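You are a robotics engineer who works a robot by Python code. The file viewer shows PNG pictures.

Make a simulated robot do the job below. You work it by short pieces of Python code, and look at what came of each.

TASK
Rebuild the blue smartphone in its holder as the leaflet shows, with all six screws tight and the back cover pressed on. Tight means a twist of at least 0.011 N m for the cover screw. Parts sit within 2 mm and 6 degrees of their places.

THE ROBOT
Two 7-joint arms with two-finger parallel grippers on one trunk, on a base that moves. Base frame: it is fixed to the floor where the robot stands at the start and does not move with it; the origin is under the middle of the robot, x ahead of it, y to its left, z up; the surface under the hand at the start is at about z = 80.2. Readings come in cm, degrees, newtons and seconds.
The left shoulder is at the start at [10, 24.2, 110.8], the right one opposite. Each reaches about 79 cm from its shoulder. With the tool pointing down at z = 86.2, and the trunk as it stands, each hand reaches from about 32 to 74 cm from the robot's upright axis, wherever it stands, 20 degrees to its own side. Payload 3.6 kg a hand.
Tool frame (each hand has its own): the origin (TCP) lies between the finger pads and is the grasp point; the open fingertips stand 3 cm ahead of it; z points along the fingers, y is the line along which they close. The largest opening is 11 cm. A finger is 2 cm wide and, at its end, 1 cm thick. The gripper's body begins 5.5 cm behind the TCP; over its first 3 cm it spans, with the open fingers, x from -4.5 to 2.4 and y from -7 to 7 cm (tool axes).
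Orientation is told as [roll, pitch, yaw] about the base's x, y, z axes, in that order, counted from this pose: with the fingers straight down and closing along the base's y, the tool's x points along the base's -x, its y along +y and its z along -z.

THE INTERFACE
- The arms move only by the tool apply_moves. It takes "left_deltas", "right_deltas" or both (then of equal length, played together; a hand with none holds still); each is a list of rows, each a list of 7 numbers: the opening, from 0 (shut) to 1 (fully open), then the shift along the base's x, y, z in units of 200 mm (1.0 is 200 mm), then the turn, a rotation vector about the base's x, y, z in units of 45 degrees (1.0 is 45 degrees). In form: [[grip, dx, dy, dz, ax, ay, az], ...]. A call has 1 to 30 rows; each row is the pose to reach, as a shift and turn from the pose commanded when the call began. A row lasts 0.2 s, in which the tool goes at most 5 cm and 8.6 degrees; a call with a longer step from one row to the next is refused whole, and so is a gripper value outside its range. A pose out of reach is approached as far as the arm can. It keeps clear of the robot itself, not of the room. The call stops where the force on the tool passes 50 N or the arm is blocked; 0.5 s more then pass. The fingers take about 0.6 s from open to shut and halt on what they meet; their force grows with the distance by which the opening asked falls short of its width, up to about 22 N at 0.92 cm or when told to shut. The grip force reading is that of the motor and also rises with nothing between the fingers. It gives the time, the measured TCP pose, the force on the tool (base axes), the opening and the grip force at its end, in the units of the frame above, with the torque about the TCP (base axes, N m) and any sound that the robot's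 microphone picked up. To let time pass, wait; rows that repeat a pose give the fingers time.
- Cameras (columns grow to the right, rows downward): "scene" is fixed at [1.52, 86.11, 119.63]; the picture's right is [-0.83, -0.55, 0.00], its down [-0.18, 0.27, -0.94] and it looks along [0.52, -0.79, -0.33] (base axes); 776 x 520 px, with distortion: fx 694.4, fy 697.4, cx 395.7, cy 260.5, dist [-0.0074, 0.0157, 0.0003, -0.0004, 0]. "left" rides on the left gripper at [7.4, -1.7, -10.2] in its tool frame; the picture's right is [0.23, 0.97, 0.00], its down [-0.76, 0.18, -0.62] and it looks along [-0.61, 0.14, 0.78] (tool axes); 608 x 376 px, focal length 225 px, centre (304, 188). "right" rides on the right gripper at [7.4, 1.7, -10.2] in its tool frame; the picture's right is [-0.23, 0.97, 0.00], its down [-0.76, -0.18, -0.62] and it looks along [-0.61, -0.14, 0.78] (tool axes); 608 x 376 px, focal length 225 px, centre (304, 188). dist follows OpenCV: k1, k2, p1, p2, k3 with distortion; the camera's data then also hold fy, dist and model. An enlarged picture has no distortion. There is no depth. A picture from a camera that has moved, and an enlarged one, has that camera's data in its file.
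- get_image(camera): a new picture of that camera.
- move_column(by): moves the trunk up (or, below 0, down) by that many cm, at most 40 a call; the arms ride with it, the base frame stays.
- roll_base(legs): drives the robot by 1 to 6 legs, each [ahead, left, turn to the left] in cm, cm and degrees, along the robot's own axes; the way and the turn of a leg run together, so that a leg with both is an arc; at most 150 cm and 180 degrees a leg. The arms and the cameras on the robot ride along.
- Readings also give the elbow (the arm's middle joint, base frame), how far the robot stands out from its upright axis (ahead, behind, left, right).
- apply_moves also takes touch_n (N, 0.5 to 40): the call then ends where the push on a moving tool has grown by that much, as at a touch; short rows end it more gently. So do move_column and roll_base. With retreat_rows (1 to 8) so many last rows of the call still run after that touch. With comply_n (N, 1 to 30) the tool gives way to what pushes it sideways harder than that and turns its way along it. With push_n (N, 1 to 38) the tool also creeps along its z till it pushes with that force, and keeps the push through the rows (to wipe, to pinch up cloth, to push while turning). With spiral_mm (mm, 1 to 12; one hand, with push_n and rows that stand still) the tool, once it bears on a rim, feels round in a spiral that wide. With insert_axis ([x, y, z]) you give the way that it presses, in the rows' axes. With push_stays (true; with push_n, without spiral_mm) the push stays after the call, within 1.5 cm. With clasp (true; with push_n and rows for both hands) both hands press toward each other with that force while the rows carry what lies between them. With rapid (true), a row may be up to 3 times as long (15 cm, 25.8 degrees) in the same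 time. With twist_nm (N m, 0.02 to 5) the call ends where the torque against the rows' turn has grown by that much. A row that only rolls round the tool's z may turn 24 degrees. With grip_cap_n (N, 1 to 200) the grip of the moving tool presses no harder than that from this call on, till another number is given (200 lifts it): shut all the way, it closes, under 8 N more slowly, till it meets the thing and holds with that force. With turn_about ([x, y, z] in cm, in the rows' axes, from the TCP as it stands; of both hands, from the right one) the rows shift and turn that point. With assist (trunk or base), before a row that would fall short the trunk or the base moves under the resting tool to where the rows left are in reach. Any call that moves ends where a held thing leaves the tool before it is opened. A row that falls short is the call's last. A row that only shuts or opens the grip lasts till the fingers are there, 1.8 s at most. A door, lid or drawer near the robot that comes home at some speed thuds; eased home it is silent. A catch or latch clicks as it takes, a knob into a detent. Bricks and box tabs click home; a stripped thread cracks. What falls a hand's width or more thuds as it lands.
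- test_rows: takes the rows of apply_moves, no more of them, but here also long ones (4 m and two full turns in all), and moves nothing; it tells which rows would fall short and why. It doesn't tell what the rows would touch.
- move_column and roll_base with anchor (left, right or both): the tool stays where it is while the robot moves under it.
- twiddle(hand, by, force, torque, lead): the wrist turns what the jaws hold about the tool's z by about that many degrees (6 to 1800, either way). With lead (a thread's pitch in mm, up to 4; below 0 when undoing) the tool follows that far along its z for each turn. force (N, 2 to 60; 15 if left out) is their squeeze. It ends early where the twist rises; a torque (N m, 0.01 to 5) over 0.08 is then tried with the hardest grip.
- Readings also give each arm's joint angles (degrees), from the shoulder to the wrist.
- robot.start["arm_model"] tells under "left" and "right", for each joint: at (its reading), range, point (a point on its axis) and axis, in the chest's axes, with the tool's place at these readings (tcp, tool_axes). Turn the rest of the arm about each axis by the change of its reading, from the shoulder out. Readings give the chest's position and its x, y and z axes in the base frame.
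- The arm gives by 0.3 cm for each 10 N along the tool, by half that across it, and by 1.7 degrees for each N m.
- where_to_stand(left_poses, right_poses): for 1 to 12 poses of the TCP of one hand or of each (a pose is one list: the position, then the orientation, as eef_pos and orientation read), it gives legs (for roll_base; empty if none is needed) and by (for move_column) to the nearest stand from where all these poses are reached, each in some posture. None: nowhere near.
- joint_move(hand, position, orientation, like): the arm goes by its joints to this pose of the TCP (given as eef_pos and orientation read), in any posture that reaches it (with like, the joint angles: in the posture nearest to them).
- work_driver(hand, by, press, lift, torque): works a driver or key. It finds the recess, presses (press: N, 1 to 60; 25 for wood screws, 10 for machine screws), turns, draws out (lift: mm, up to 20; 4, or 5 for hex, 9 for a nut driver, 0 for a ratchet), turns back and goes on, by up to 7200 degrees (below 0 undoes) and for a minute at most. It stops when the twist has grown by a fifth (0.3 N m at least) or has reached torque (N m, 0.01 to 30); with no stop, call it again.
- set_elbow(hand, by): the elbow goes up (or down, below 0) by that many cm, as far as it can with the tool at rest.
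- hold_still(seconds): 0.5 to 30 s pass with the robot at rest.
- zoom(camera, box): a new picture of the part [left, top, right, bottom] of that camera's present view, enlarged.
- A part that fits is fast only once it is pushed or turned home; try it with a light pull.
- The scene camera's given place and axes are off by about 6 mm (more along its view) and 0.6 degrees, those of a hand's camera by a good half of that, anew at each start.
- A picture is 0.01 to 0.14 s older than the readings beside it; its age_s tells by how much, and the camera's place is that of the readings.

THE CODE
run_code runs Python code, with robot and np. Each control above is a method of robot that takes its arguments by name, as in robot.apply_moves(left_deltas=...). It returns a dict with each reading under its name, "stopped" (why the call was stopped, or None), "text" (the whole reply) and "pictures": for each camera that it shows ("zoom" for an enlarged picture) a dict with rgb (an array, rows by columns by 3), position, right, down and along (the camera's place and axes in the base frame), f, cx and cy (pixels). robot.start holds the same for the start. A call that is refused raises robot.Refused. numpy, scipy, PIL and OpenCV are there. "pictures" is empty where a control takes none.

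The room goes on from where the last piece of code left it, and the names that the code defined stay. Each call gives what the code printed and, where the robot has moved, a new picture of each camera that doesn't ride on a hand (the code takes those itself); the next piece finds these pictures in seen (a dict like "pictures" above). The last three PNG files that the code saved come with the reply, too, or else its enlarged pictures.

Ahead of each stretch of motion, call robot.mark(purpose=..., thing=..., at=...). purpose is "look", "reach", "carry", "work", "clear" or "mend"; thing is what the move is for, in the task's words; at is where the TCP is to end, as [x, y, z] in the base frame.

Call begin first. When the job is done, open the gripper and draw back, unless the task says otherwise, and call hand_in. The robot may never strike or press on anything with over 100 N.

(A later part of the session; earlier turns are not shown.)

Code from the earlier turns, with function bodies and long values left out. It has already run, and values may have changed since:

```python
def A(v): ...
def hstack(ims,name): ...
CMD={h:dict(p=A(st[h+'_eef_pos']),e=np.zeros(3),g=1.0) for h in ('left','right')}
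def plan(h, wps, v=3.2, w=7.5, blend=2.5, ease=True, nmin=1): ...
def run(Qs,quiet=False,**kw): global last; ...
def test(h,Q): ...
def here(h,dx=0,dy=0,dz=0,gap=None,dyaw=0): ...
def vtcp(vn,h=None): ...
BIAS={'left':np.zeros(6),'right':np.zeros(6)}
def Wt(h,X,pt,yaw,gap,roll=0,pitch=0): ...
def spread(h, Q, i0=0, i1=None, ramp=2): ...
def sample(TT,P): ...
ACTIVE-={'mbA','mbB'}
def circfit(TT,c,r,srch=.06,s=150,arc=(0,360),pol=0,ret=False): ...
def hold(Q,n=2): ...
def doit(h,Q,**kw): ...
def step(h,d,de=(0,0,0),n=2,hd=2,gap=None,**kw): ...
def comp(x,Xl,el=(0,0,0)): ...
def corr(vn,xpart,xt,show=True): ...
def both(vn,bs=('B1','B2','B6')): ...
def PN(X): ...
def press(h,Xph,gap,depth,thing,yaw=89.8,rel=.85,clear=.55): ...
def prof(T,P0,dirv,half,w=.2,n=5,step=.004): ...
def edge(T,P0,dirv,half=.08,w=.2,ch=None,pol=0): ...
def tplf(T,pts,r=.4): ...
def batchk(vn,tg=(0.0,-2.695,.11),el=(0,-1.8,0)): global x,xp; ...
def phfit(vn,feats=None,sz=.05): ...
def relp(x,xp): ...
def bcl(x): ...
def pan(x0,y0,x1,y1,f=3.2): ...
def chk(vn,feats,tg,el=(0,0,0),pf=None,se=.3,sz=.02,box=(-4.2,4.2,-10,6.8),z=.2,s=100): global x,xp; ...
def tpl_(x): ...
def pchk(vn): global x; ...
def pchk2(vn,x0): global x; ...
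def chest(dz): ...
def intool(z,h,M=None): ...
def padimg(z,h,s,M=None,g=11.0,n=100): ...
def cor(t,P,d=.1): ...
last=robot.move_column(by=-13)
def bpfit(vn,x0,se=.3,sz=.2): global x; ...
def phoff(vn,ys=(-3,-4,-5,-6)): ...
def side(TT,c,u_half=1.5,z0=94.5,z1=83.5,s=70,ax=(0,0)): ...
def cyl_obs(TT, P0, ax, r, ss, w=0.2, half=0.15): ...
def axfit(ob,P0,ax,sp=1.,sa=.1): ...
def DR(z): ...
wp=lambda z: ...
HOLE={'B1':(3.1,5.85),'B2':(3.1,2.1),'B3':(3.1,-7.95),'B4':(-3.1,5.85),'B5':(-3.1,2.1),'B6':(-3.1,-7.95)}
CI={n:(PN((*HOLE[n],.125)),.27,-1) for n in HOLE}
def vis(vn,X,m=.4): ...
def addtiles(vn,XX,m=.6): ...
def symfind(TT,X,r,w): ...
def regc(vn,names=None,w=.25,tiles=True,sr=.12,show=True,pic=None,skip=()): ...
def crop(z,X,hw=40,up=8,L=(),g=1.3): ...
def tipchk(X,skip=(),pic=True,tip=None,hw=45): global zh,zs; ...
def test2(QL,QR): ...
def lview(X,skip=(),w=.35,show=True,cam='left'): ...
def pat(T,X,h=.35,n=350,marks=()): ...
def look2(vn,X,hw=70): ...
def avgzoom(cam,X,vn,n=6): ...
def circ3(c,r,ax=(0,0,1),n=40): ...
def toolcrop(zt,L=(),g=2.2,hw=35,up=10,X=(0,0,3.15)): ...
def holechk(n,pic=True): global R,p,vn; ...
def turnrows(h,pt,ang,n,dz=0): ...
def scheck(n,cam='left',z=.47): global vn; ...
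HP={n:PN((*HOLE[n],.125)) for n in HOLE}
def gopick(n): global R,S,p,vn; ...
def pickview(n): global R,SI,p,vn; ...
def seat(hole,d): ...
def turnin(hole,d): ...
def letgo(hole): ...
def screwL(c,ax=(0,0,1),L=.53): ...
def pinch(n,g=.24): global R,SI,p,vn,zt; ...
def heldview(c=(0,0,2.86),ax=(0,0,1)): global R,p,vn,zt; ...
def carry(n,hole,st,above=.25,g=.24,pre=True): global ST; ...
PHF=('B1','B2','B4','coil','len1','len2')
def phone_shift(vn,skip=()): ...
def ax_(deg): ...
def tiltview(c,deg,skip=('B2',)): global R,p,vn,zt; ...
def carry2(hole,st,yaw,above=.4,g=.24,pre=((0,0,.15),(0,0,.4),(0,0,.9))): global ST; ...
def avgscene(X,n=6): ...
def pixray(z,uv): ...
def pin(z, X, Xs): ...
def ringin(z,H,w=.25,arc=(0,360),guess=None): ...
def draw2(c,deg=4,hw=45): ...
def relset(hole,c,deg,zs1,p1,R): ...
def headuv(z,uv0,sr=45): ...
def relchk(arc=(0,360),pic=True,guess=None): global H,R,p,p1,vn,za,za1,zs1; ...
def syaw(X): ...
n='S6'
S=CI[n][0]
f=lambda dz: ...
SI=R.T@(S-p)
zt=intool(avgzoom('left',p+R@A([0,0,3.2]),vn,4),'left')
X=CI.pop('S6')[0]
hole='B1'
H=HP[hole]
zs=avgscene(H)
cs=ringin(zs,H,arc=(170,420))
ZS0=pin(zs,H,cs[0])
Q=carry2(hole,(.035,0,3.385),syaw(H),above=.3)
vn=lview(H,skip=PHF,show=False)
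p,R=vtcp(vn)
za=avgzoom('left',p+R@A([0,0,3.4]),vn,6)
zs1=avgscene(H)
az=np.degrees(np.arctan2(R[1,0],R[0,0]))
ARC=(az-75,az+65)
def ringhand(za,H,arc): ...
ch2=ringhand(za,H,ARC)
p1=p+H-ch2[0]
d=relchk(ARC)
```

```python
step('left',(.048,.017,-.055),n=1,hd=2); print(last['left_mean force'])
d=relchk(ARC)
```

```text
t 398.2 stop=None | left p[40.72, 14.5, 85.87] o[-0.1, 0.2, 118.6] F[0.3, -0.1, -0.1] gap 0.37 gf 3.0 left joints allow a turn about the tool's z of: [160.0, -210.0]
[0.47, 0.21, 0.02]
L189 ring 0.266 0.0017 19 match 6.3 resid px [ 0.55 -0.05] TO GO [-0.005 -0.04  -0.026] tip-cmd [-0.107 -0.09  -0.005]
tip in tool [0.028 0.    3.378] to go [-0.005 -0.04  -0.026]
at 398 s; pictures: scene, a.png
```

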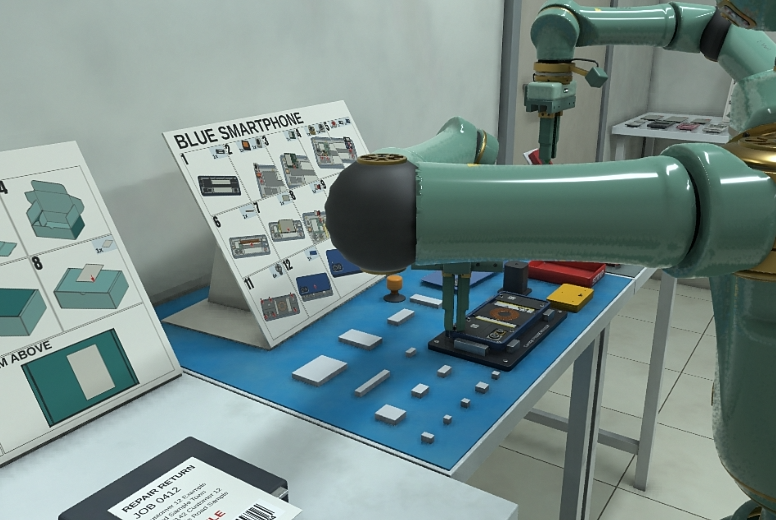

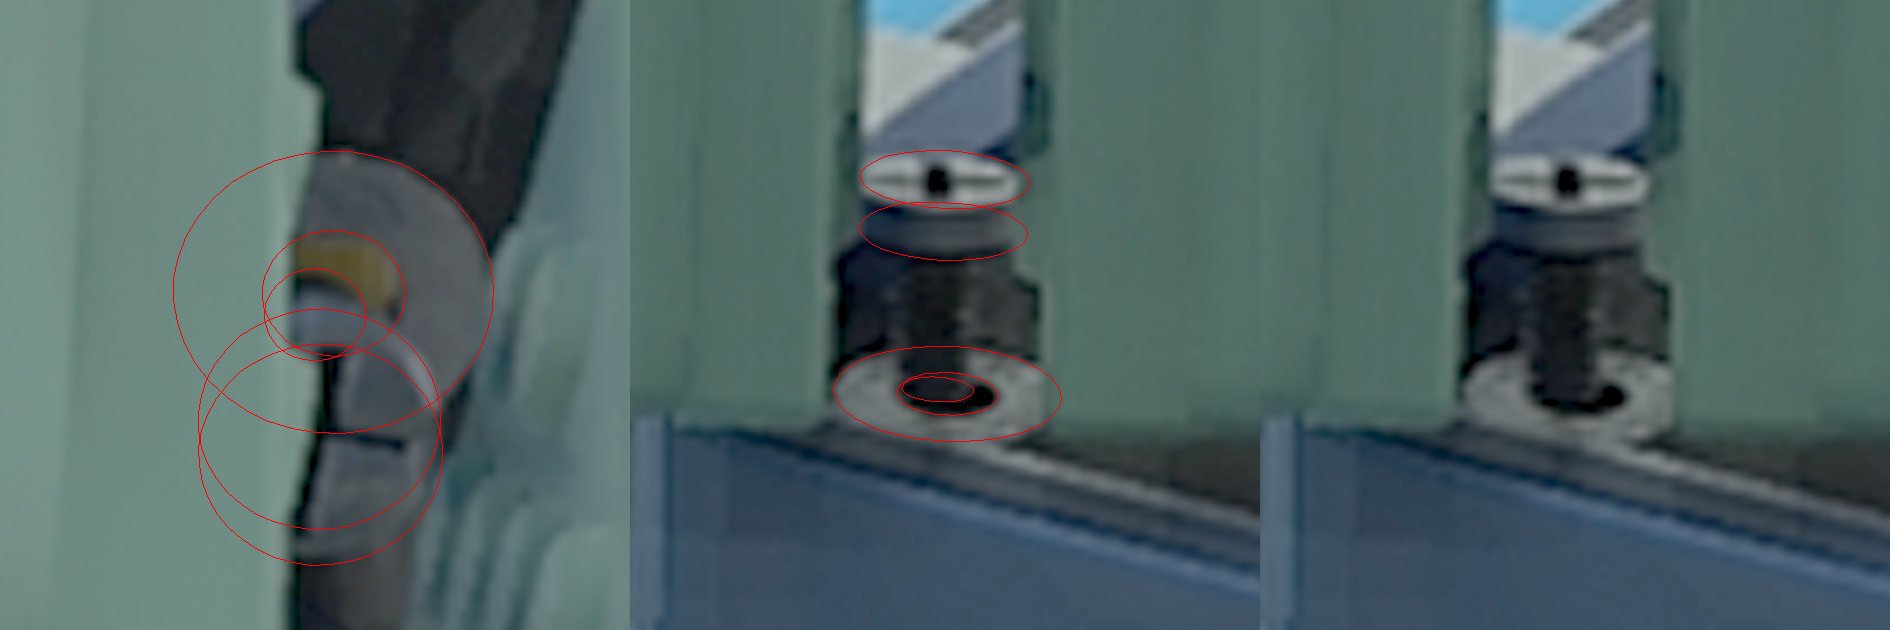

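```python
step('left',(-.008,-.03,-.03),n=1,hd=2); print(last['left_mean force'])
d=relchk(ARC)
```

```text
t 398.9 stop=None | left p[40.73, 14.5, 85.87] o[-0.1, 0.3, 118.6] F[0.8, 0.7, -0.1] gap 0.37 gf 2.9 left joints allow a turn about the tool's z of: [160.0, -210.0]
[-0.02, -0.13, -0.21]
L190 ring 0.266 0.003 20 match 9.0 resid px [ 0.48 -0.04] TO GO [-0.025 -0.03  -0.047] tip-cmd [-0.08  -0.07   0.046]
tip in tool [0.028 0.    3.378] to go [-0.025 -0.03  -0.047]
at 399 s; pictures: scene, a.png
```

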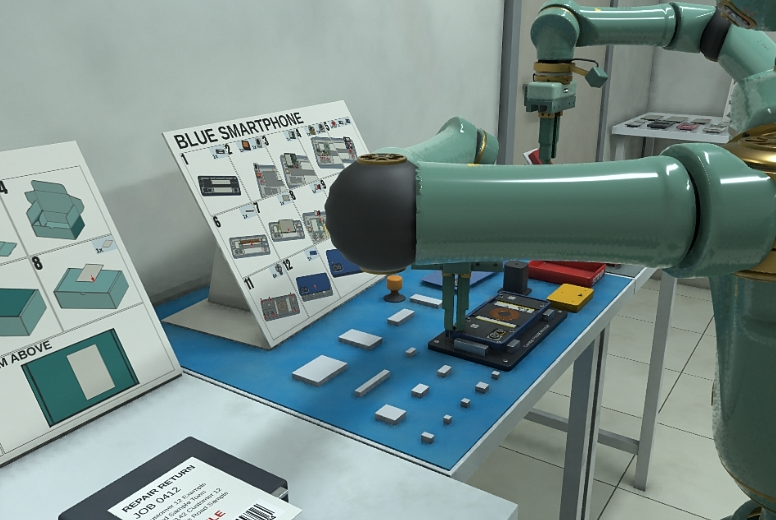

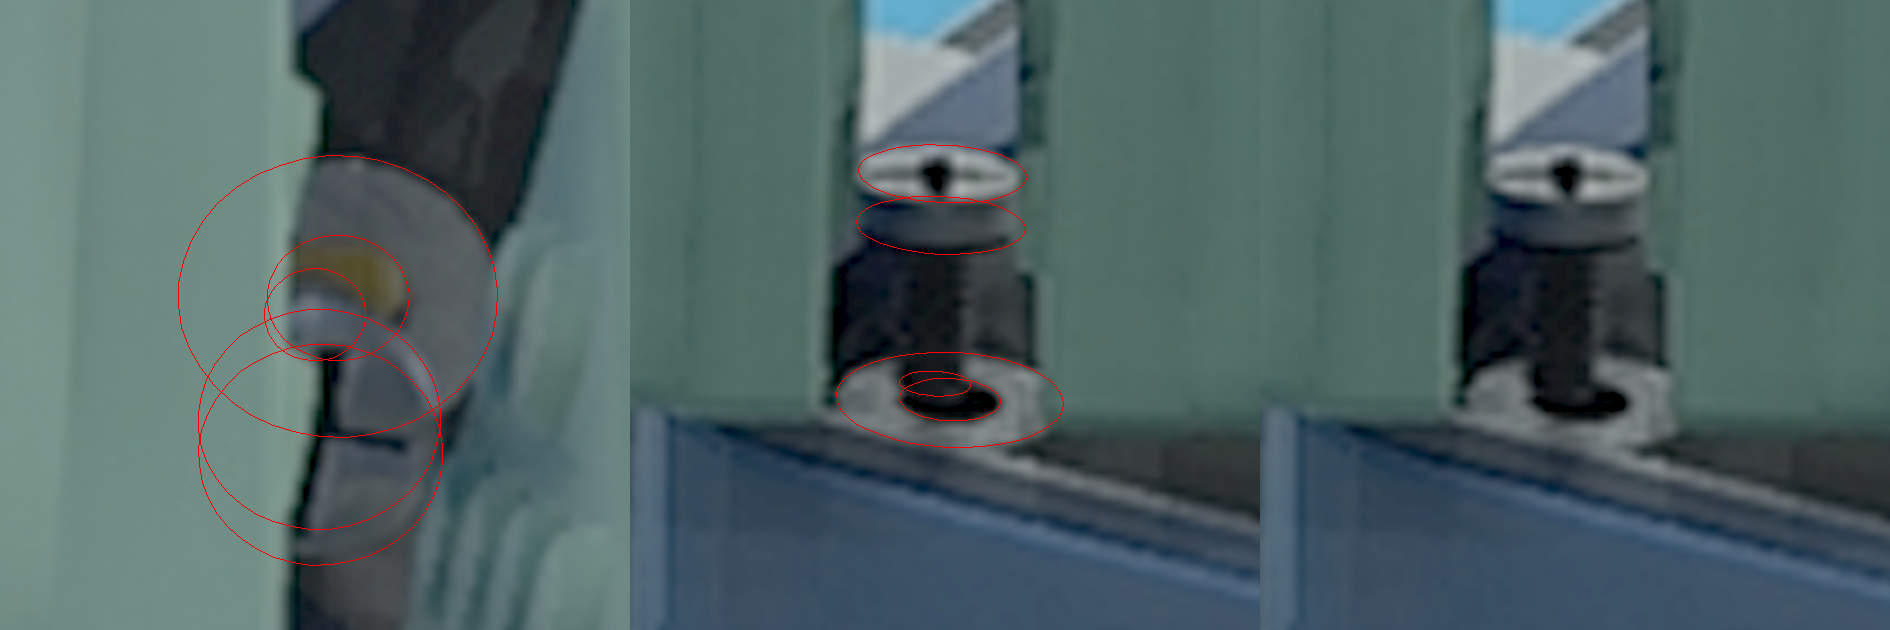

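```python
step('left',(-.005,0,-.075),n=1,hd=2); print(last['left_mean force'])
d=relchk(ARC)
```

```text
t 399.6 stop=None | left p[40.75, 14.45, 85.86] o[-0.1, 0.3, 118.6] F[-0.1, -0.2, 0.1] gap 0.37 gf 3.4 left joints allow a turn about the tool's z of: [160.0, -210.0]
[-0.34, 0.05, 0.29]
L191 ring 0.266 0.0015 22 match 24.9 resid px [ 0.21 -0.02] TO GO [0.005 0.026 0.15 ] tip-cmd [-0.104 -0.126 -0.076]
tip in tool [0.028 0.    3.378] to go [0.005 0.026 0.15 ]
at 400 s; pictures: scene, a.png
```

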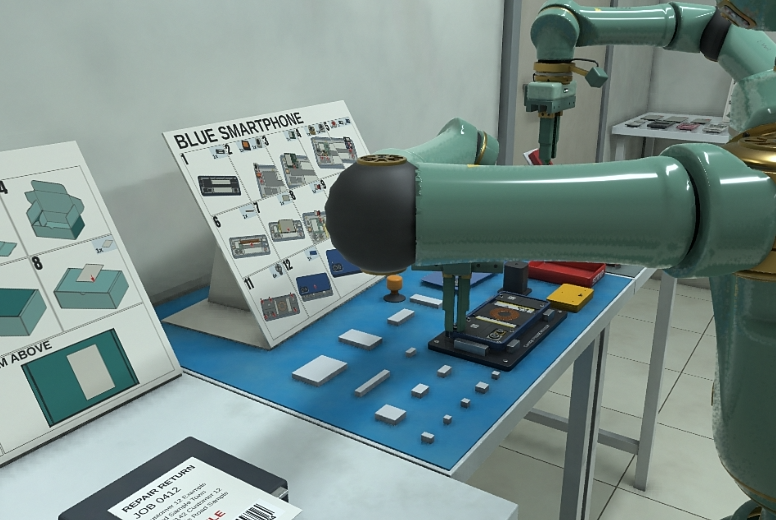

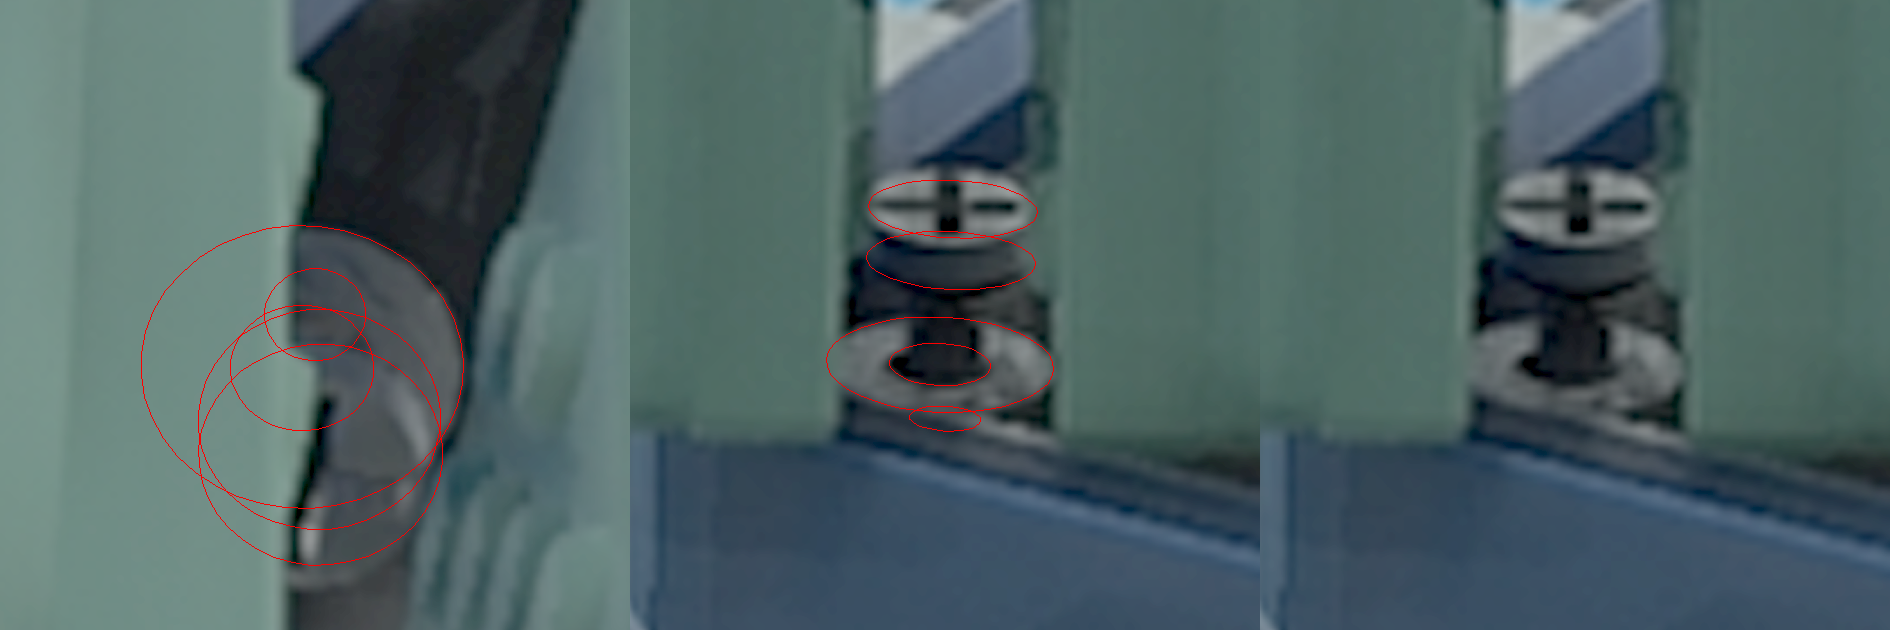

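```python
ST=A([.04,0,3.38]); h='left'; robot.mark(purpose='work',thing='screw',at=CMD[h]['p'].tolist())
Q=hold(turnrows(h,ST,-140,10,dz=0),1); Q[:,2]-=np.minimum(1,(np.arange(len(Q))+1)/2)*.075; t=test(h,Q); print(t)
assert 'every row' in t
run({h:Q},rapid=True); print(last['left_ft_torque'],last.get('heard'),last.get('left_mean force'))
vn=lview(H,skip=PHF); p,R=vtcp(vn); za=avgzoom('left',p+R@A([0,0,3.3]),vn,4)
hstack([crop(za,p+R@A([0,0,3.2]),hw=45,up=7,g=2),crop(avgscene(H,3),H,hw=105,up=3,g=1.8)],'a.png')
```

```text
every row is in reach
t 402.0 stop=None | left p[40.65, 14.46, 85.71] o[-0.1, 0.4, -21.2] F[-1.2, -0.7, 2.7] gap 0.37 gf 3.2 left joints allow a turn about the tool's z of: [20.0, -350.0]
[0.02, 0.03, 0.01] None None
L192 {'HS2': 0.04, 'HS4': 0.04} tcp [40.572 14.512 85.805] [ -0.34   0.3  -21.24] minus cmd [-0.151  0.004  0.045]
at 402 s; pictures: scene, a.png
```

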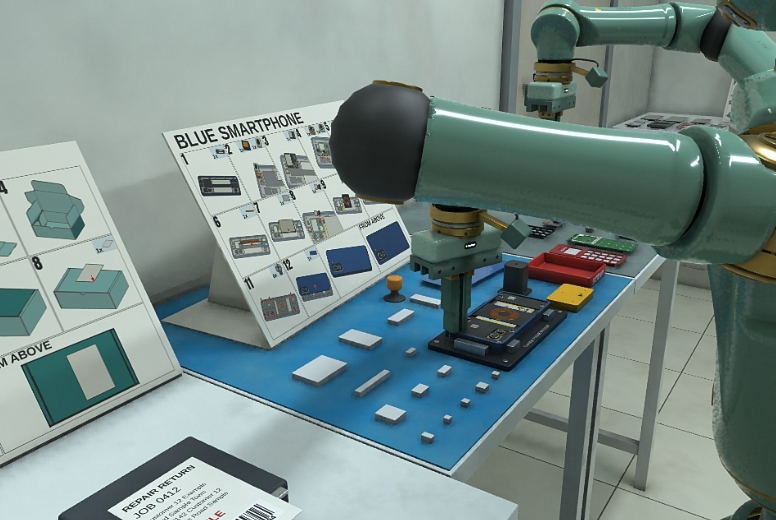

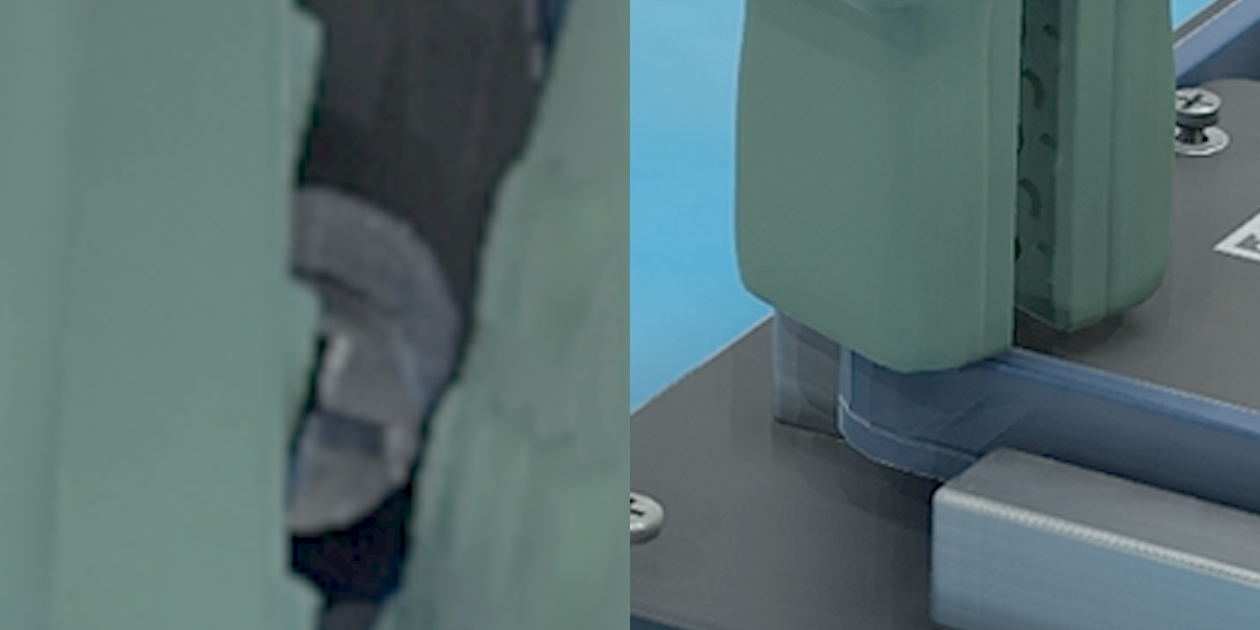

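```python
h='left'; robot.mark(purpose='clear',thing='screw',at=(CMD[h]['p']+[0,0,1.2]).tolist())
run({h:A([here(h,0,0,.06,gap=1.15),here(h,0,0,.3,gap=1.15),here(h,0,0,.8,gap=1.15),here(h,0,0,1.2,gap=1.15)])}); print(last.get('heard'))
CI.pop('B1'); vn=lview(H,skip=PHF); out=phone_shift(vn)
zs=avgscene(H); zs['position']=ZS0['position']; za=avgzoom('left',H,vn,4)
L=[circ3(H,.27),circ3(PN((*HOLE['B1'],.44)),.2)]; XL=A([31.85,-8.39,81.6])
hstack([crop(za,H+[0,0,.15],hw=45,up=7,g=1.6),crop(zs,H+[0,0,.15],hw=21,up=15,g=1.6,L=L),crop(avgscene(XL),XL,hw=21,up=15,g=1.6)],'a.png')
```

```text
t 403.5 stop=None | left p[40.74, 14.46, 86.86] o[0.4, 0.1, -21.5] F[-0.3, -0.4, -0.4] gap 1.16 gf 0.1 left joints allow a turn about the tool's z of: [20.0, -350.0]
None
L193 nothing found
L193 nothing found
at 404 s; pictures: scene, a.png
```

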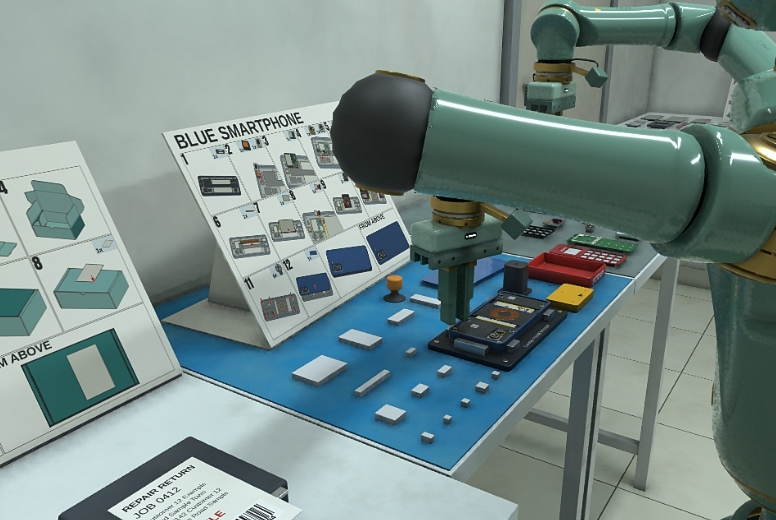

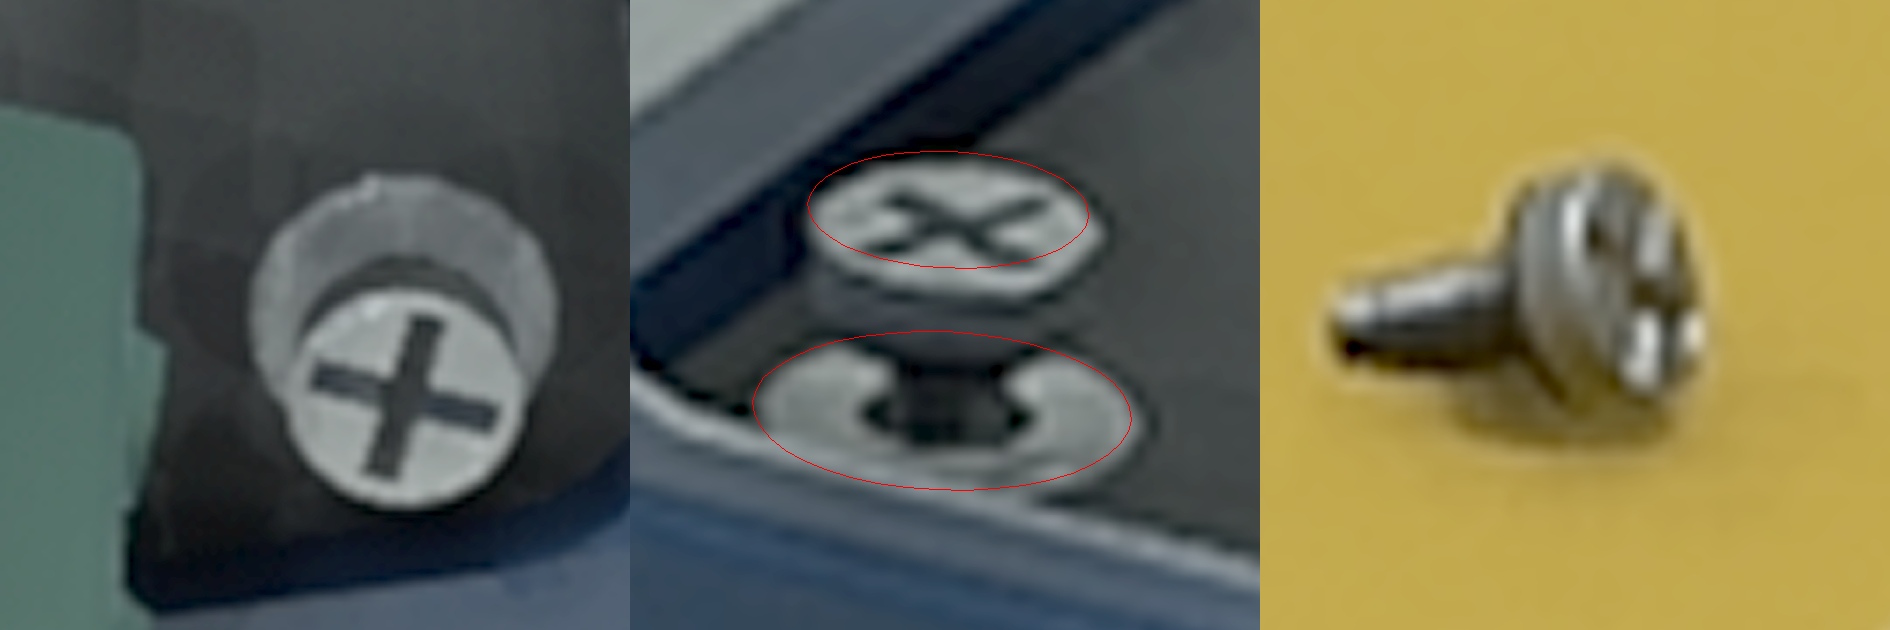

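```python
BIAS['left'][:3]=[.24,.0,.04]
HC=A([31.72,-8.37,81.635]); robot.mark(purpose='mend',thing='fallen screw',at=[31.0,-8.3,84.52])
f=lambda dz:Wt('left',HC+[0,0,dz],(.72,0,2.88),175,1.15)
c=CMD['left']['p']; u=(HC-c)[:2]; u/=np.linalg.norm(u)
Q=plan('left',[np.r_[c[:2]+u*1.2,87.6,here('left')[3:6],1.15],np.r_[f(2.7)[:2]-u*.8,f(2.7)[2:]],f(.8)],blend=1.5,w=9); Q=spread('left',Q,0,len(Q)-1)
Q=np.concatenate([Q,[f(.55),f(.42),f(.42),f(.42)]]); print(len(Q),np.abs(np.diff(Q[:,5])).max()); doit('left',Q)
vn=lview(HC,skip=PHF); p,R=vtcp(vn); za=avgzoom('left',HC,vn,6); zs=avgscene(HC)
def axw(az,el): return A([np.cos(np.radians(az))*np.cos(np.radians(el)),np.sin(np.radians(az))*np.cos(np.radians(el)),-np.sin(np.radians(el))])
def lying(HC,az,el):
    a=axw(az,el); L=screwL(HC-.065*a,a); print('head centre in tool',np.round(R.T@(HC-p),3))
    hstack([crop(za,HC+.15*a,hw=45,up=7,g=1.6,L=L),crop(za,HC+.15*a,hw=45,up=7,g=1.6),crop(zs,HC+.15*a,hw=21,up=15,g=1.6,L=L)],'a.png')
lying(HC,-6,17)
```

```text
29 8.539527127396752
t 409.5 stop=None | left p[31.14, -8.31, 85.03] o[0.1, 0.3, 175.2] F[0.9, 0.5, 0.4] gap 1.16 gf 0.1 left joints allow a turn about the tool's z of: [250.0, -120.0]
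L194 {'HS4': 0.28, 'H1': 0.11, 'H4': 0.13, 'H2': 0.04, 'H3': 0.04, 'H6': 0.06} tcp [30.995 -8.298 85.022] [8.00e-02 2.20e-01 1.75e+02] minus cmd [-0.248  0.01   0.047]
head centre in tool [0.716 0.004 3.39 ]
at 410 s; pictures: scene, a.png
```

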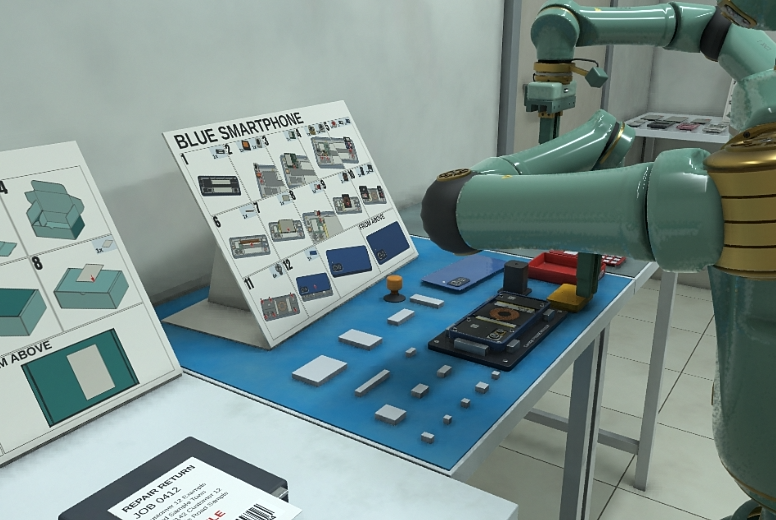

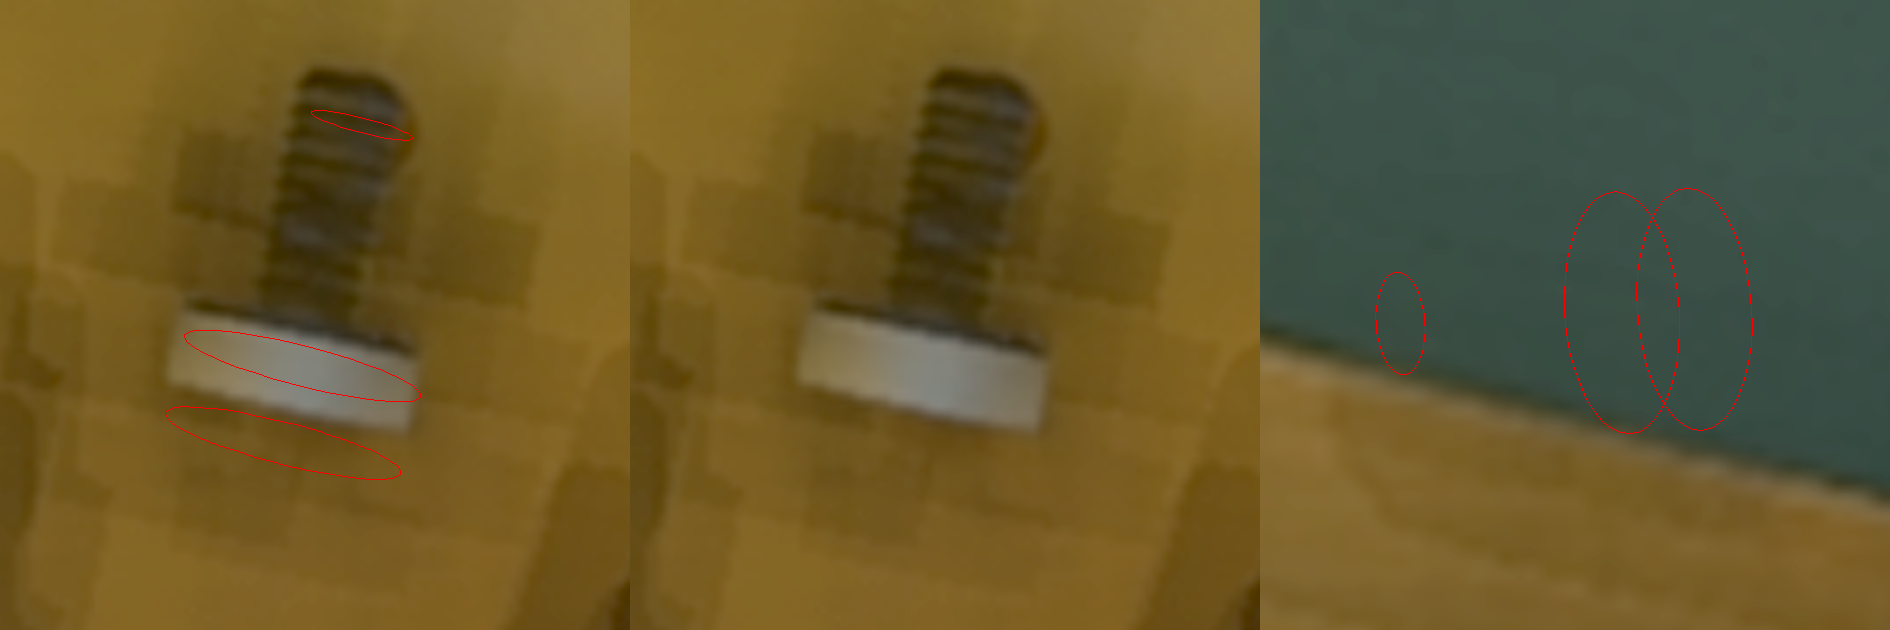

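```python
HC=A([31.80,-8.372,81.654]); lying(HC,-3,23)
```

```text
head centre in tool [ 7.960e-01 -1.000e-03  3.371e+00]
at 410 s; pictures: a.png
```

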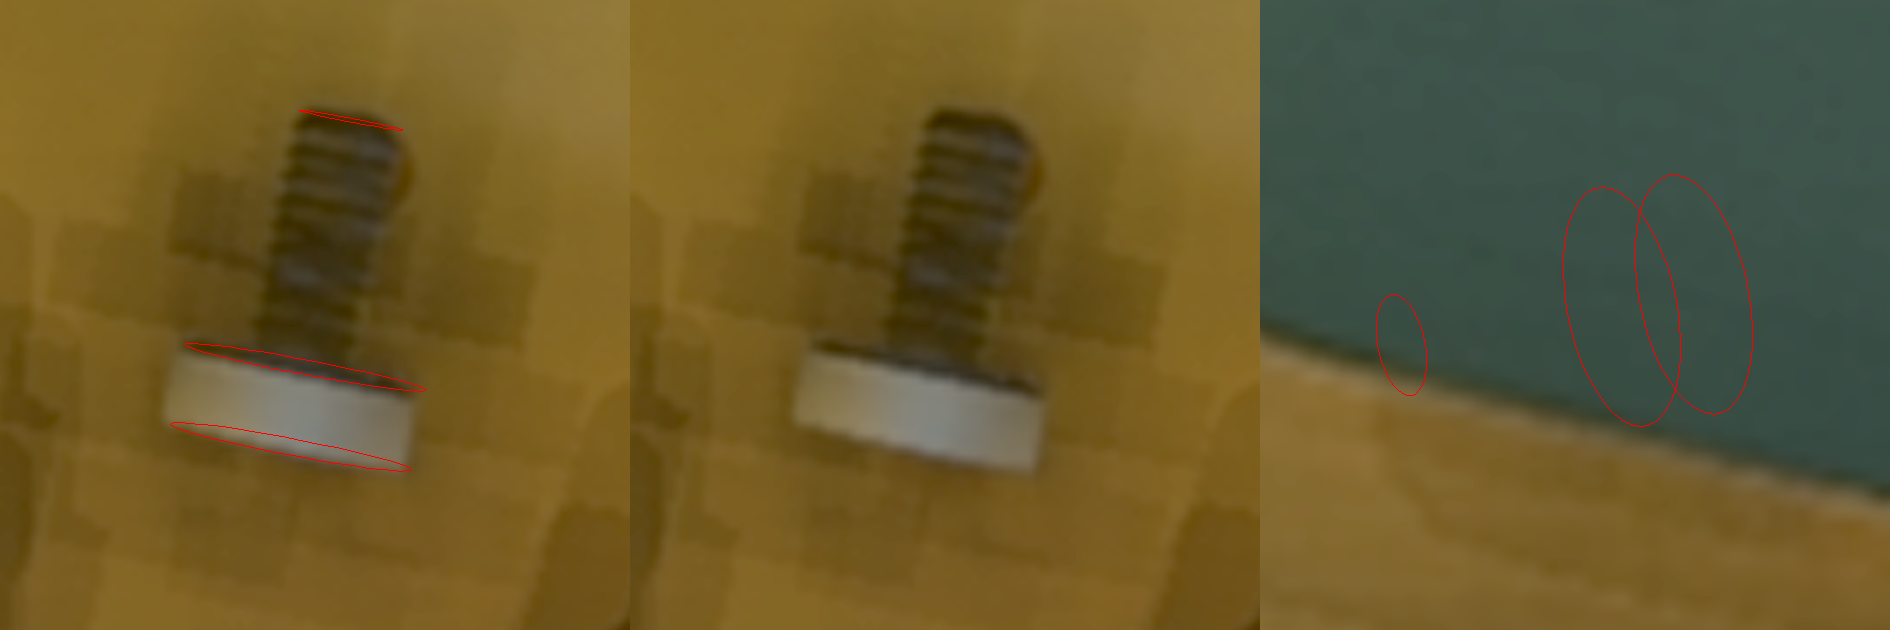

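```python
HC=A([31.80,-8.365,81.65]); d=R@(R.T@(HC-p)-A([.70,0,0])); print(d)
step('left',(d[0],d[1],-.47),de=(0,0,1.5),n=3,hd=2); print(last['left_mean force'])
vn=lview(HC,skip=PHF); p,R=vtcp(vn); za=avgzoom('left',HC,vn,6); zs=avgscene(HC,2); lying(HC,-3,22)
```

```text
[ 0.10802719 -0.00645648 -3.37499192]
t 410.6 stop=None | left p[31.3, -8.15, 84.53] o[0.1, 0.2, 176.7] F[1.4, 0.6, 0.6] gap 1.16 gf 0.1 left joints allow a turn about the tool's z of: [250.0, -120.0]
[-0.03, -0.13, -0.06]
L195 {'HS4': 0.27, 'H1': 0.1, 'H4': 0.1, 'H2': 0.03, 'H3': 0.03, 'H6': 0.05} tcp [31.136 -8.273 84.529] [3.0000e-02 7.0000e-02 1.7652e+02] minus cmd [-0.215  0.041  0.024]
head centre in tool [0.665 0.05  2.88 ]
at 411 s; pictures: scene, a.png
```

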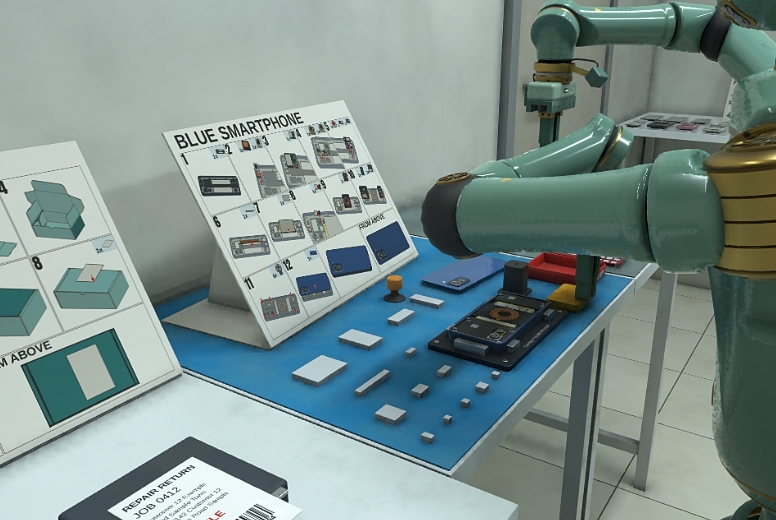

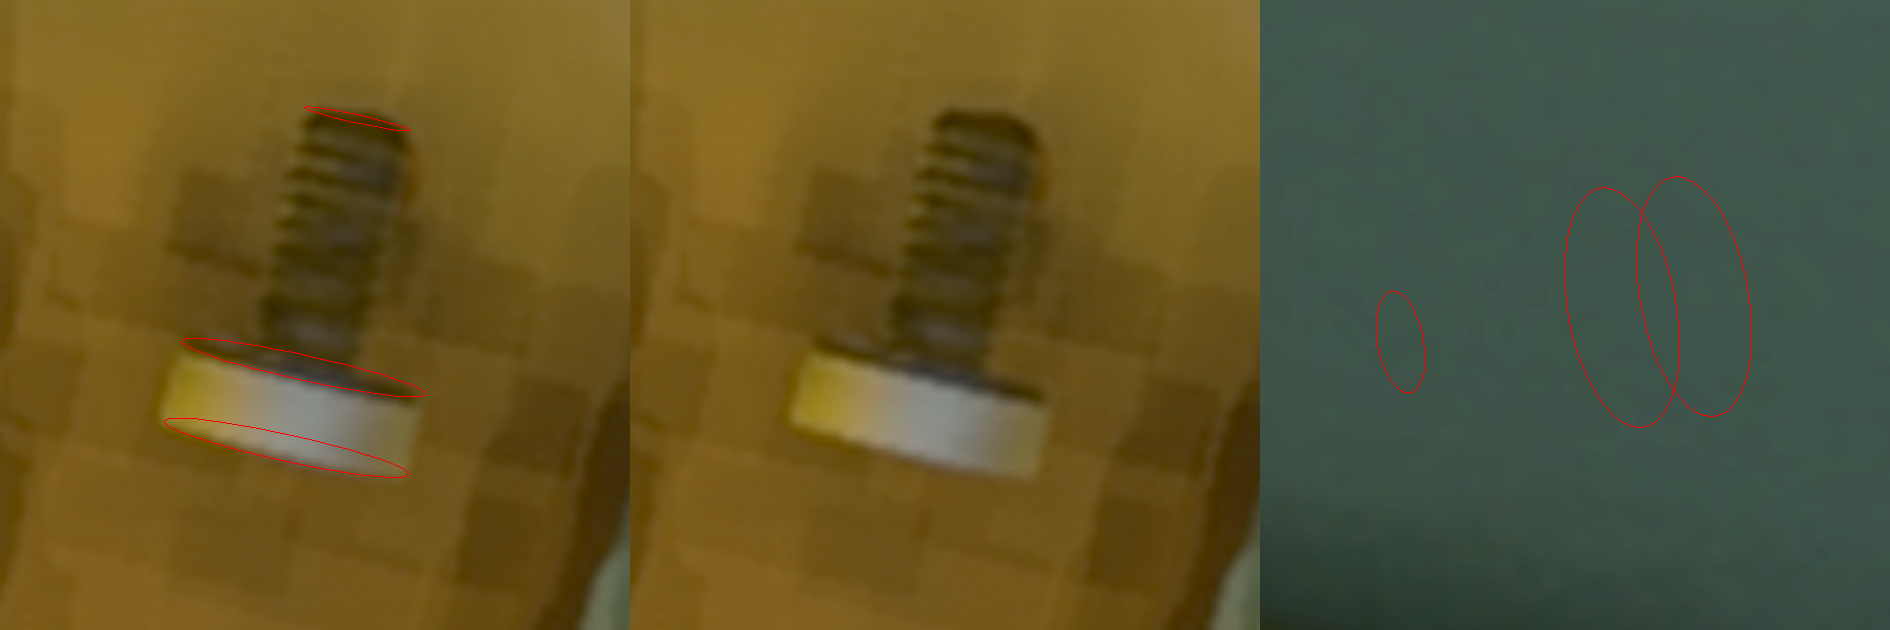

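```python
step('left',(-.045,-.04,0),n=1,hd=2); print(last['left_mean force'])
vn=lview(HC,skip=PHF); p,R=vtcp(vn); za=avgzoom('left',HC,vn,3); lying(HC,-3,22)
```

```text
t 411.3 stop=None | left p[31.36, -8.3, 84.52] o[0.1, 0.2, 176.6] F[-0.5, 0.6, 0.5] gap 1.16 gf 0.0 left joints allow a turn about the tool's z of: [250.0, -120.0]
[-0.01, -0.06, 0.09]
L196 {'HS4': 0.3, 'H1': 0.12, 'H4': 0.1, 'H2': 0.05, 'H3': 0.04, 'H6': 0.06} tcp [31.113 -8.349 84.475] [-5.0000e-02  1.0000e-02  1.7645e+02] minus cmd [-0.192  0.004 -0.03 ]
head centre in tool [ 0.686 -0.024  2.825]
at 411 s; pictures: scene, a.png
```

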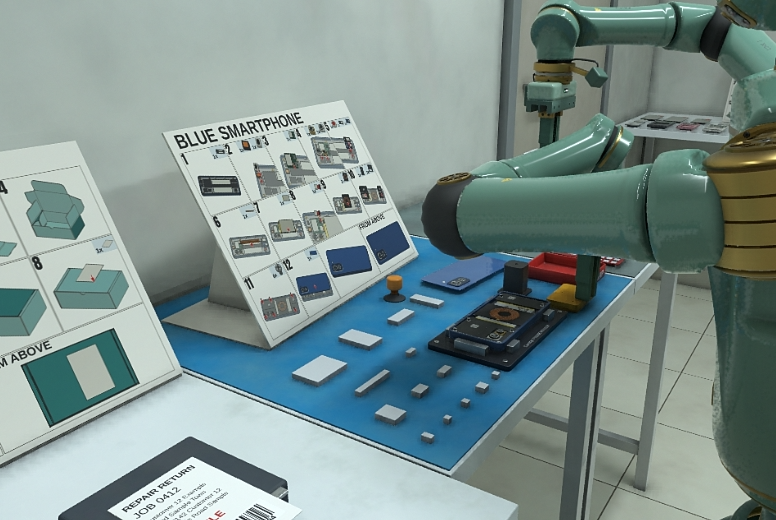

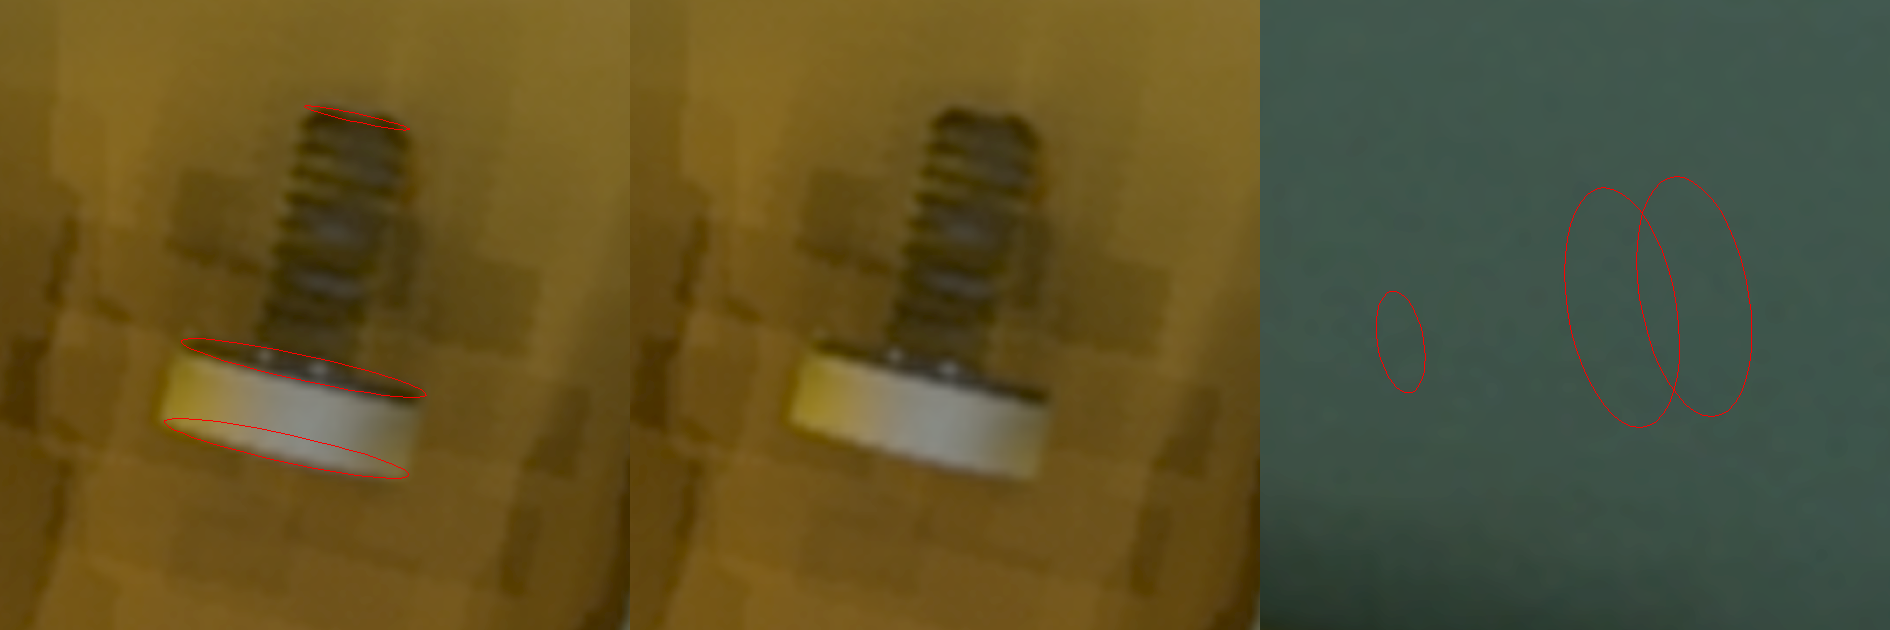

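```python
step('left',(-.015,.008,.075),n=1,hd=2); print(last['left_mean force'])
vn=lview(HC,skip=PHF); p,R=vtcp(vn); za=avgzoom('left',HC,vn,3); lying(HC,-3,22)
```

```text
t 412.3 stop=None | left p[31.38, -8.37, 84.61] o[0.1, 0.2, 176.6] F[-0.1, -1.2, -0.5] gap 1.16 gf 0.1 left joints allow a turn about the tool's z of: [250.0, -120.0]
[-0.03, 0.04, 0.08]
L197 {'HS4': 0.25, 'H1': 0.1, 'H4': 0.11, 'H2': 0.04, 'H3': 0.04, 'H6': 0.05} tcp [31.052 -8.34  84.547] [2.0000e-02 6.0000e-02 1.7648e+02] minus cmd [-0.238  0.006 -0.033]
head centre in tool [ 0.745 -0.022  2.897]
at 412 s; pictures: scene, a.png
```

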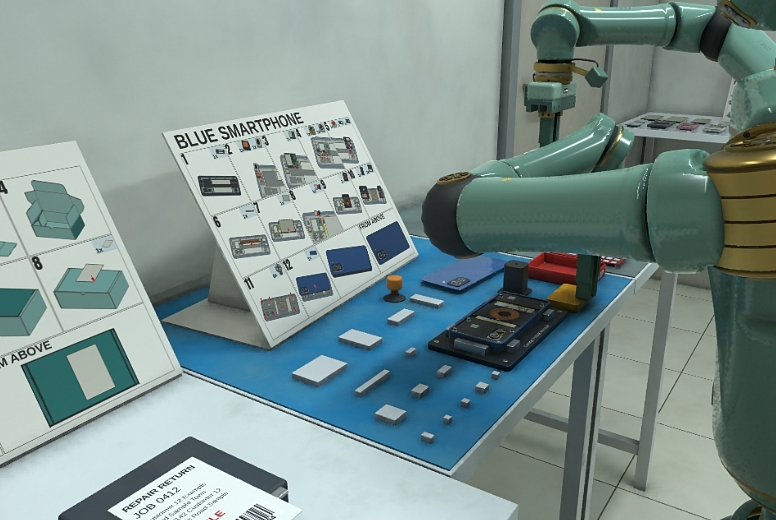

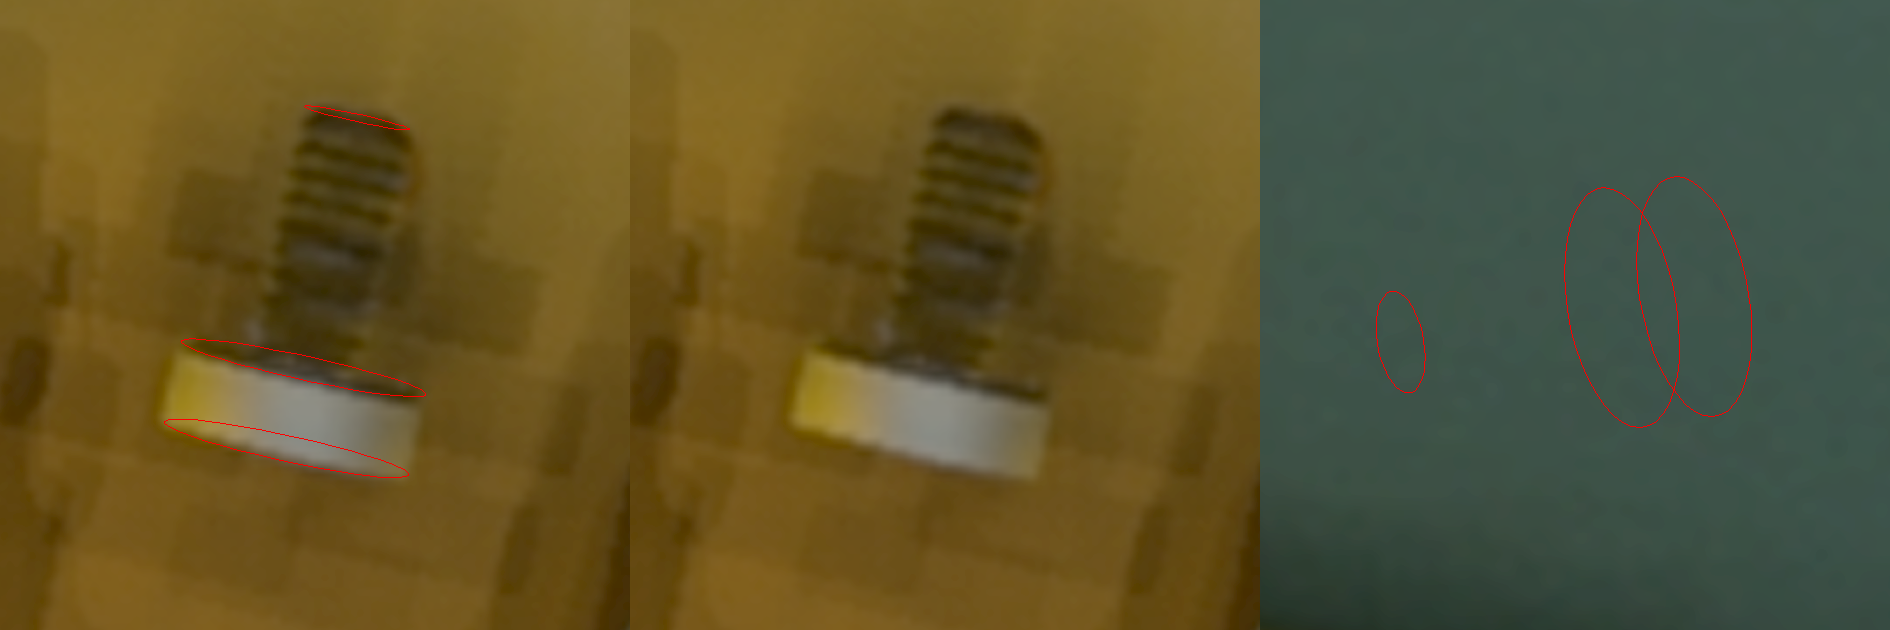

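```python
run({'left':A([here('left',gap=.24)]*2)}); print(last.get('left_mean force'))
vn=lview(HC,skip=PHF); p,R=vtcp(vn); za=avgzoom('left',HC,vn,5); zs=avgscene(HC,3); lying(HC,-3,22)
```

```text
t 413.5 stop=None | left p[31.41, -8.4, 84.57] o[0.1, 0.1, 176.6] F[-0.1, -0.3, -0.9] gap 0.37 gf 3.5 left joints allow a turn about the tool's z of: [250.0, -120.0]
[-0.23, 0.01, -0.3]
L198 {'HS4': 0.27, 'H1': 0.1, 'H4': 0.1, 'H2': 0.03, 'H3': 0.04, 'H6': 0.05} tcp [31.114 -8.385 84.532] [-2.000e-02 -1.000e-01  1.765e+02] minus cmd [-0.177 -0.039 -0.048]
head centre in tool [ 0.688 -0.061  2.881]
at 414 s; pictures: scene, a.png
```

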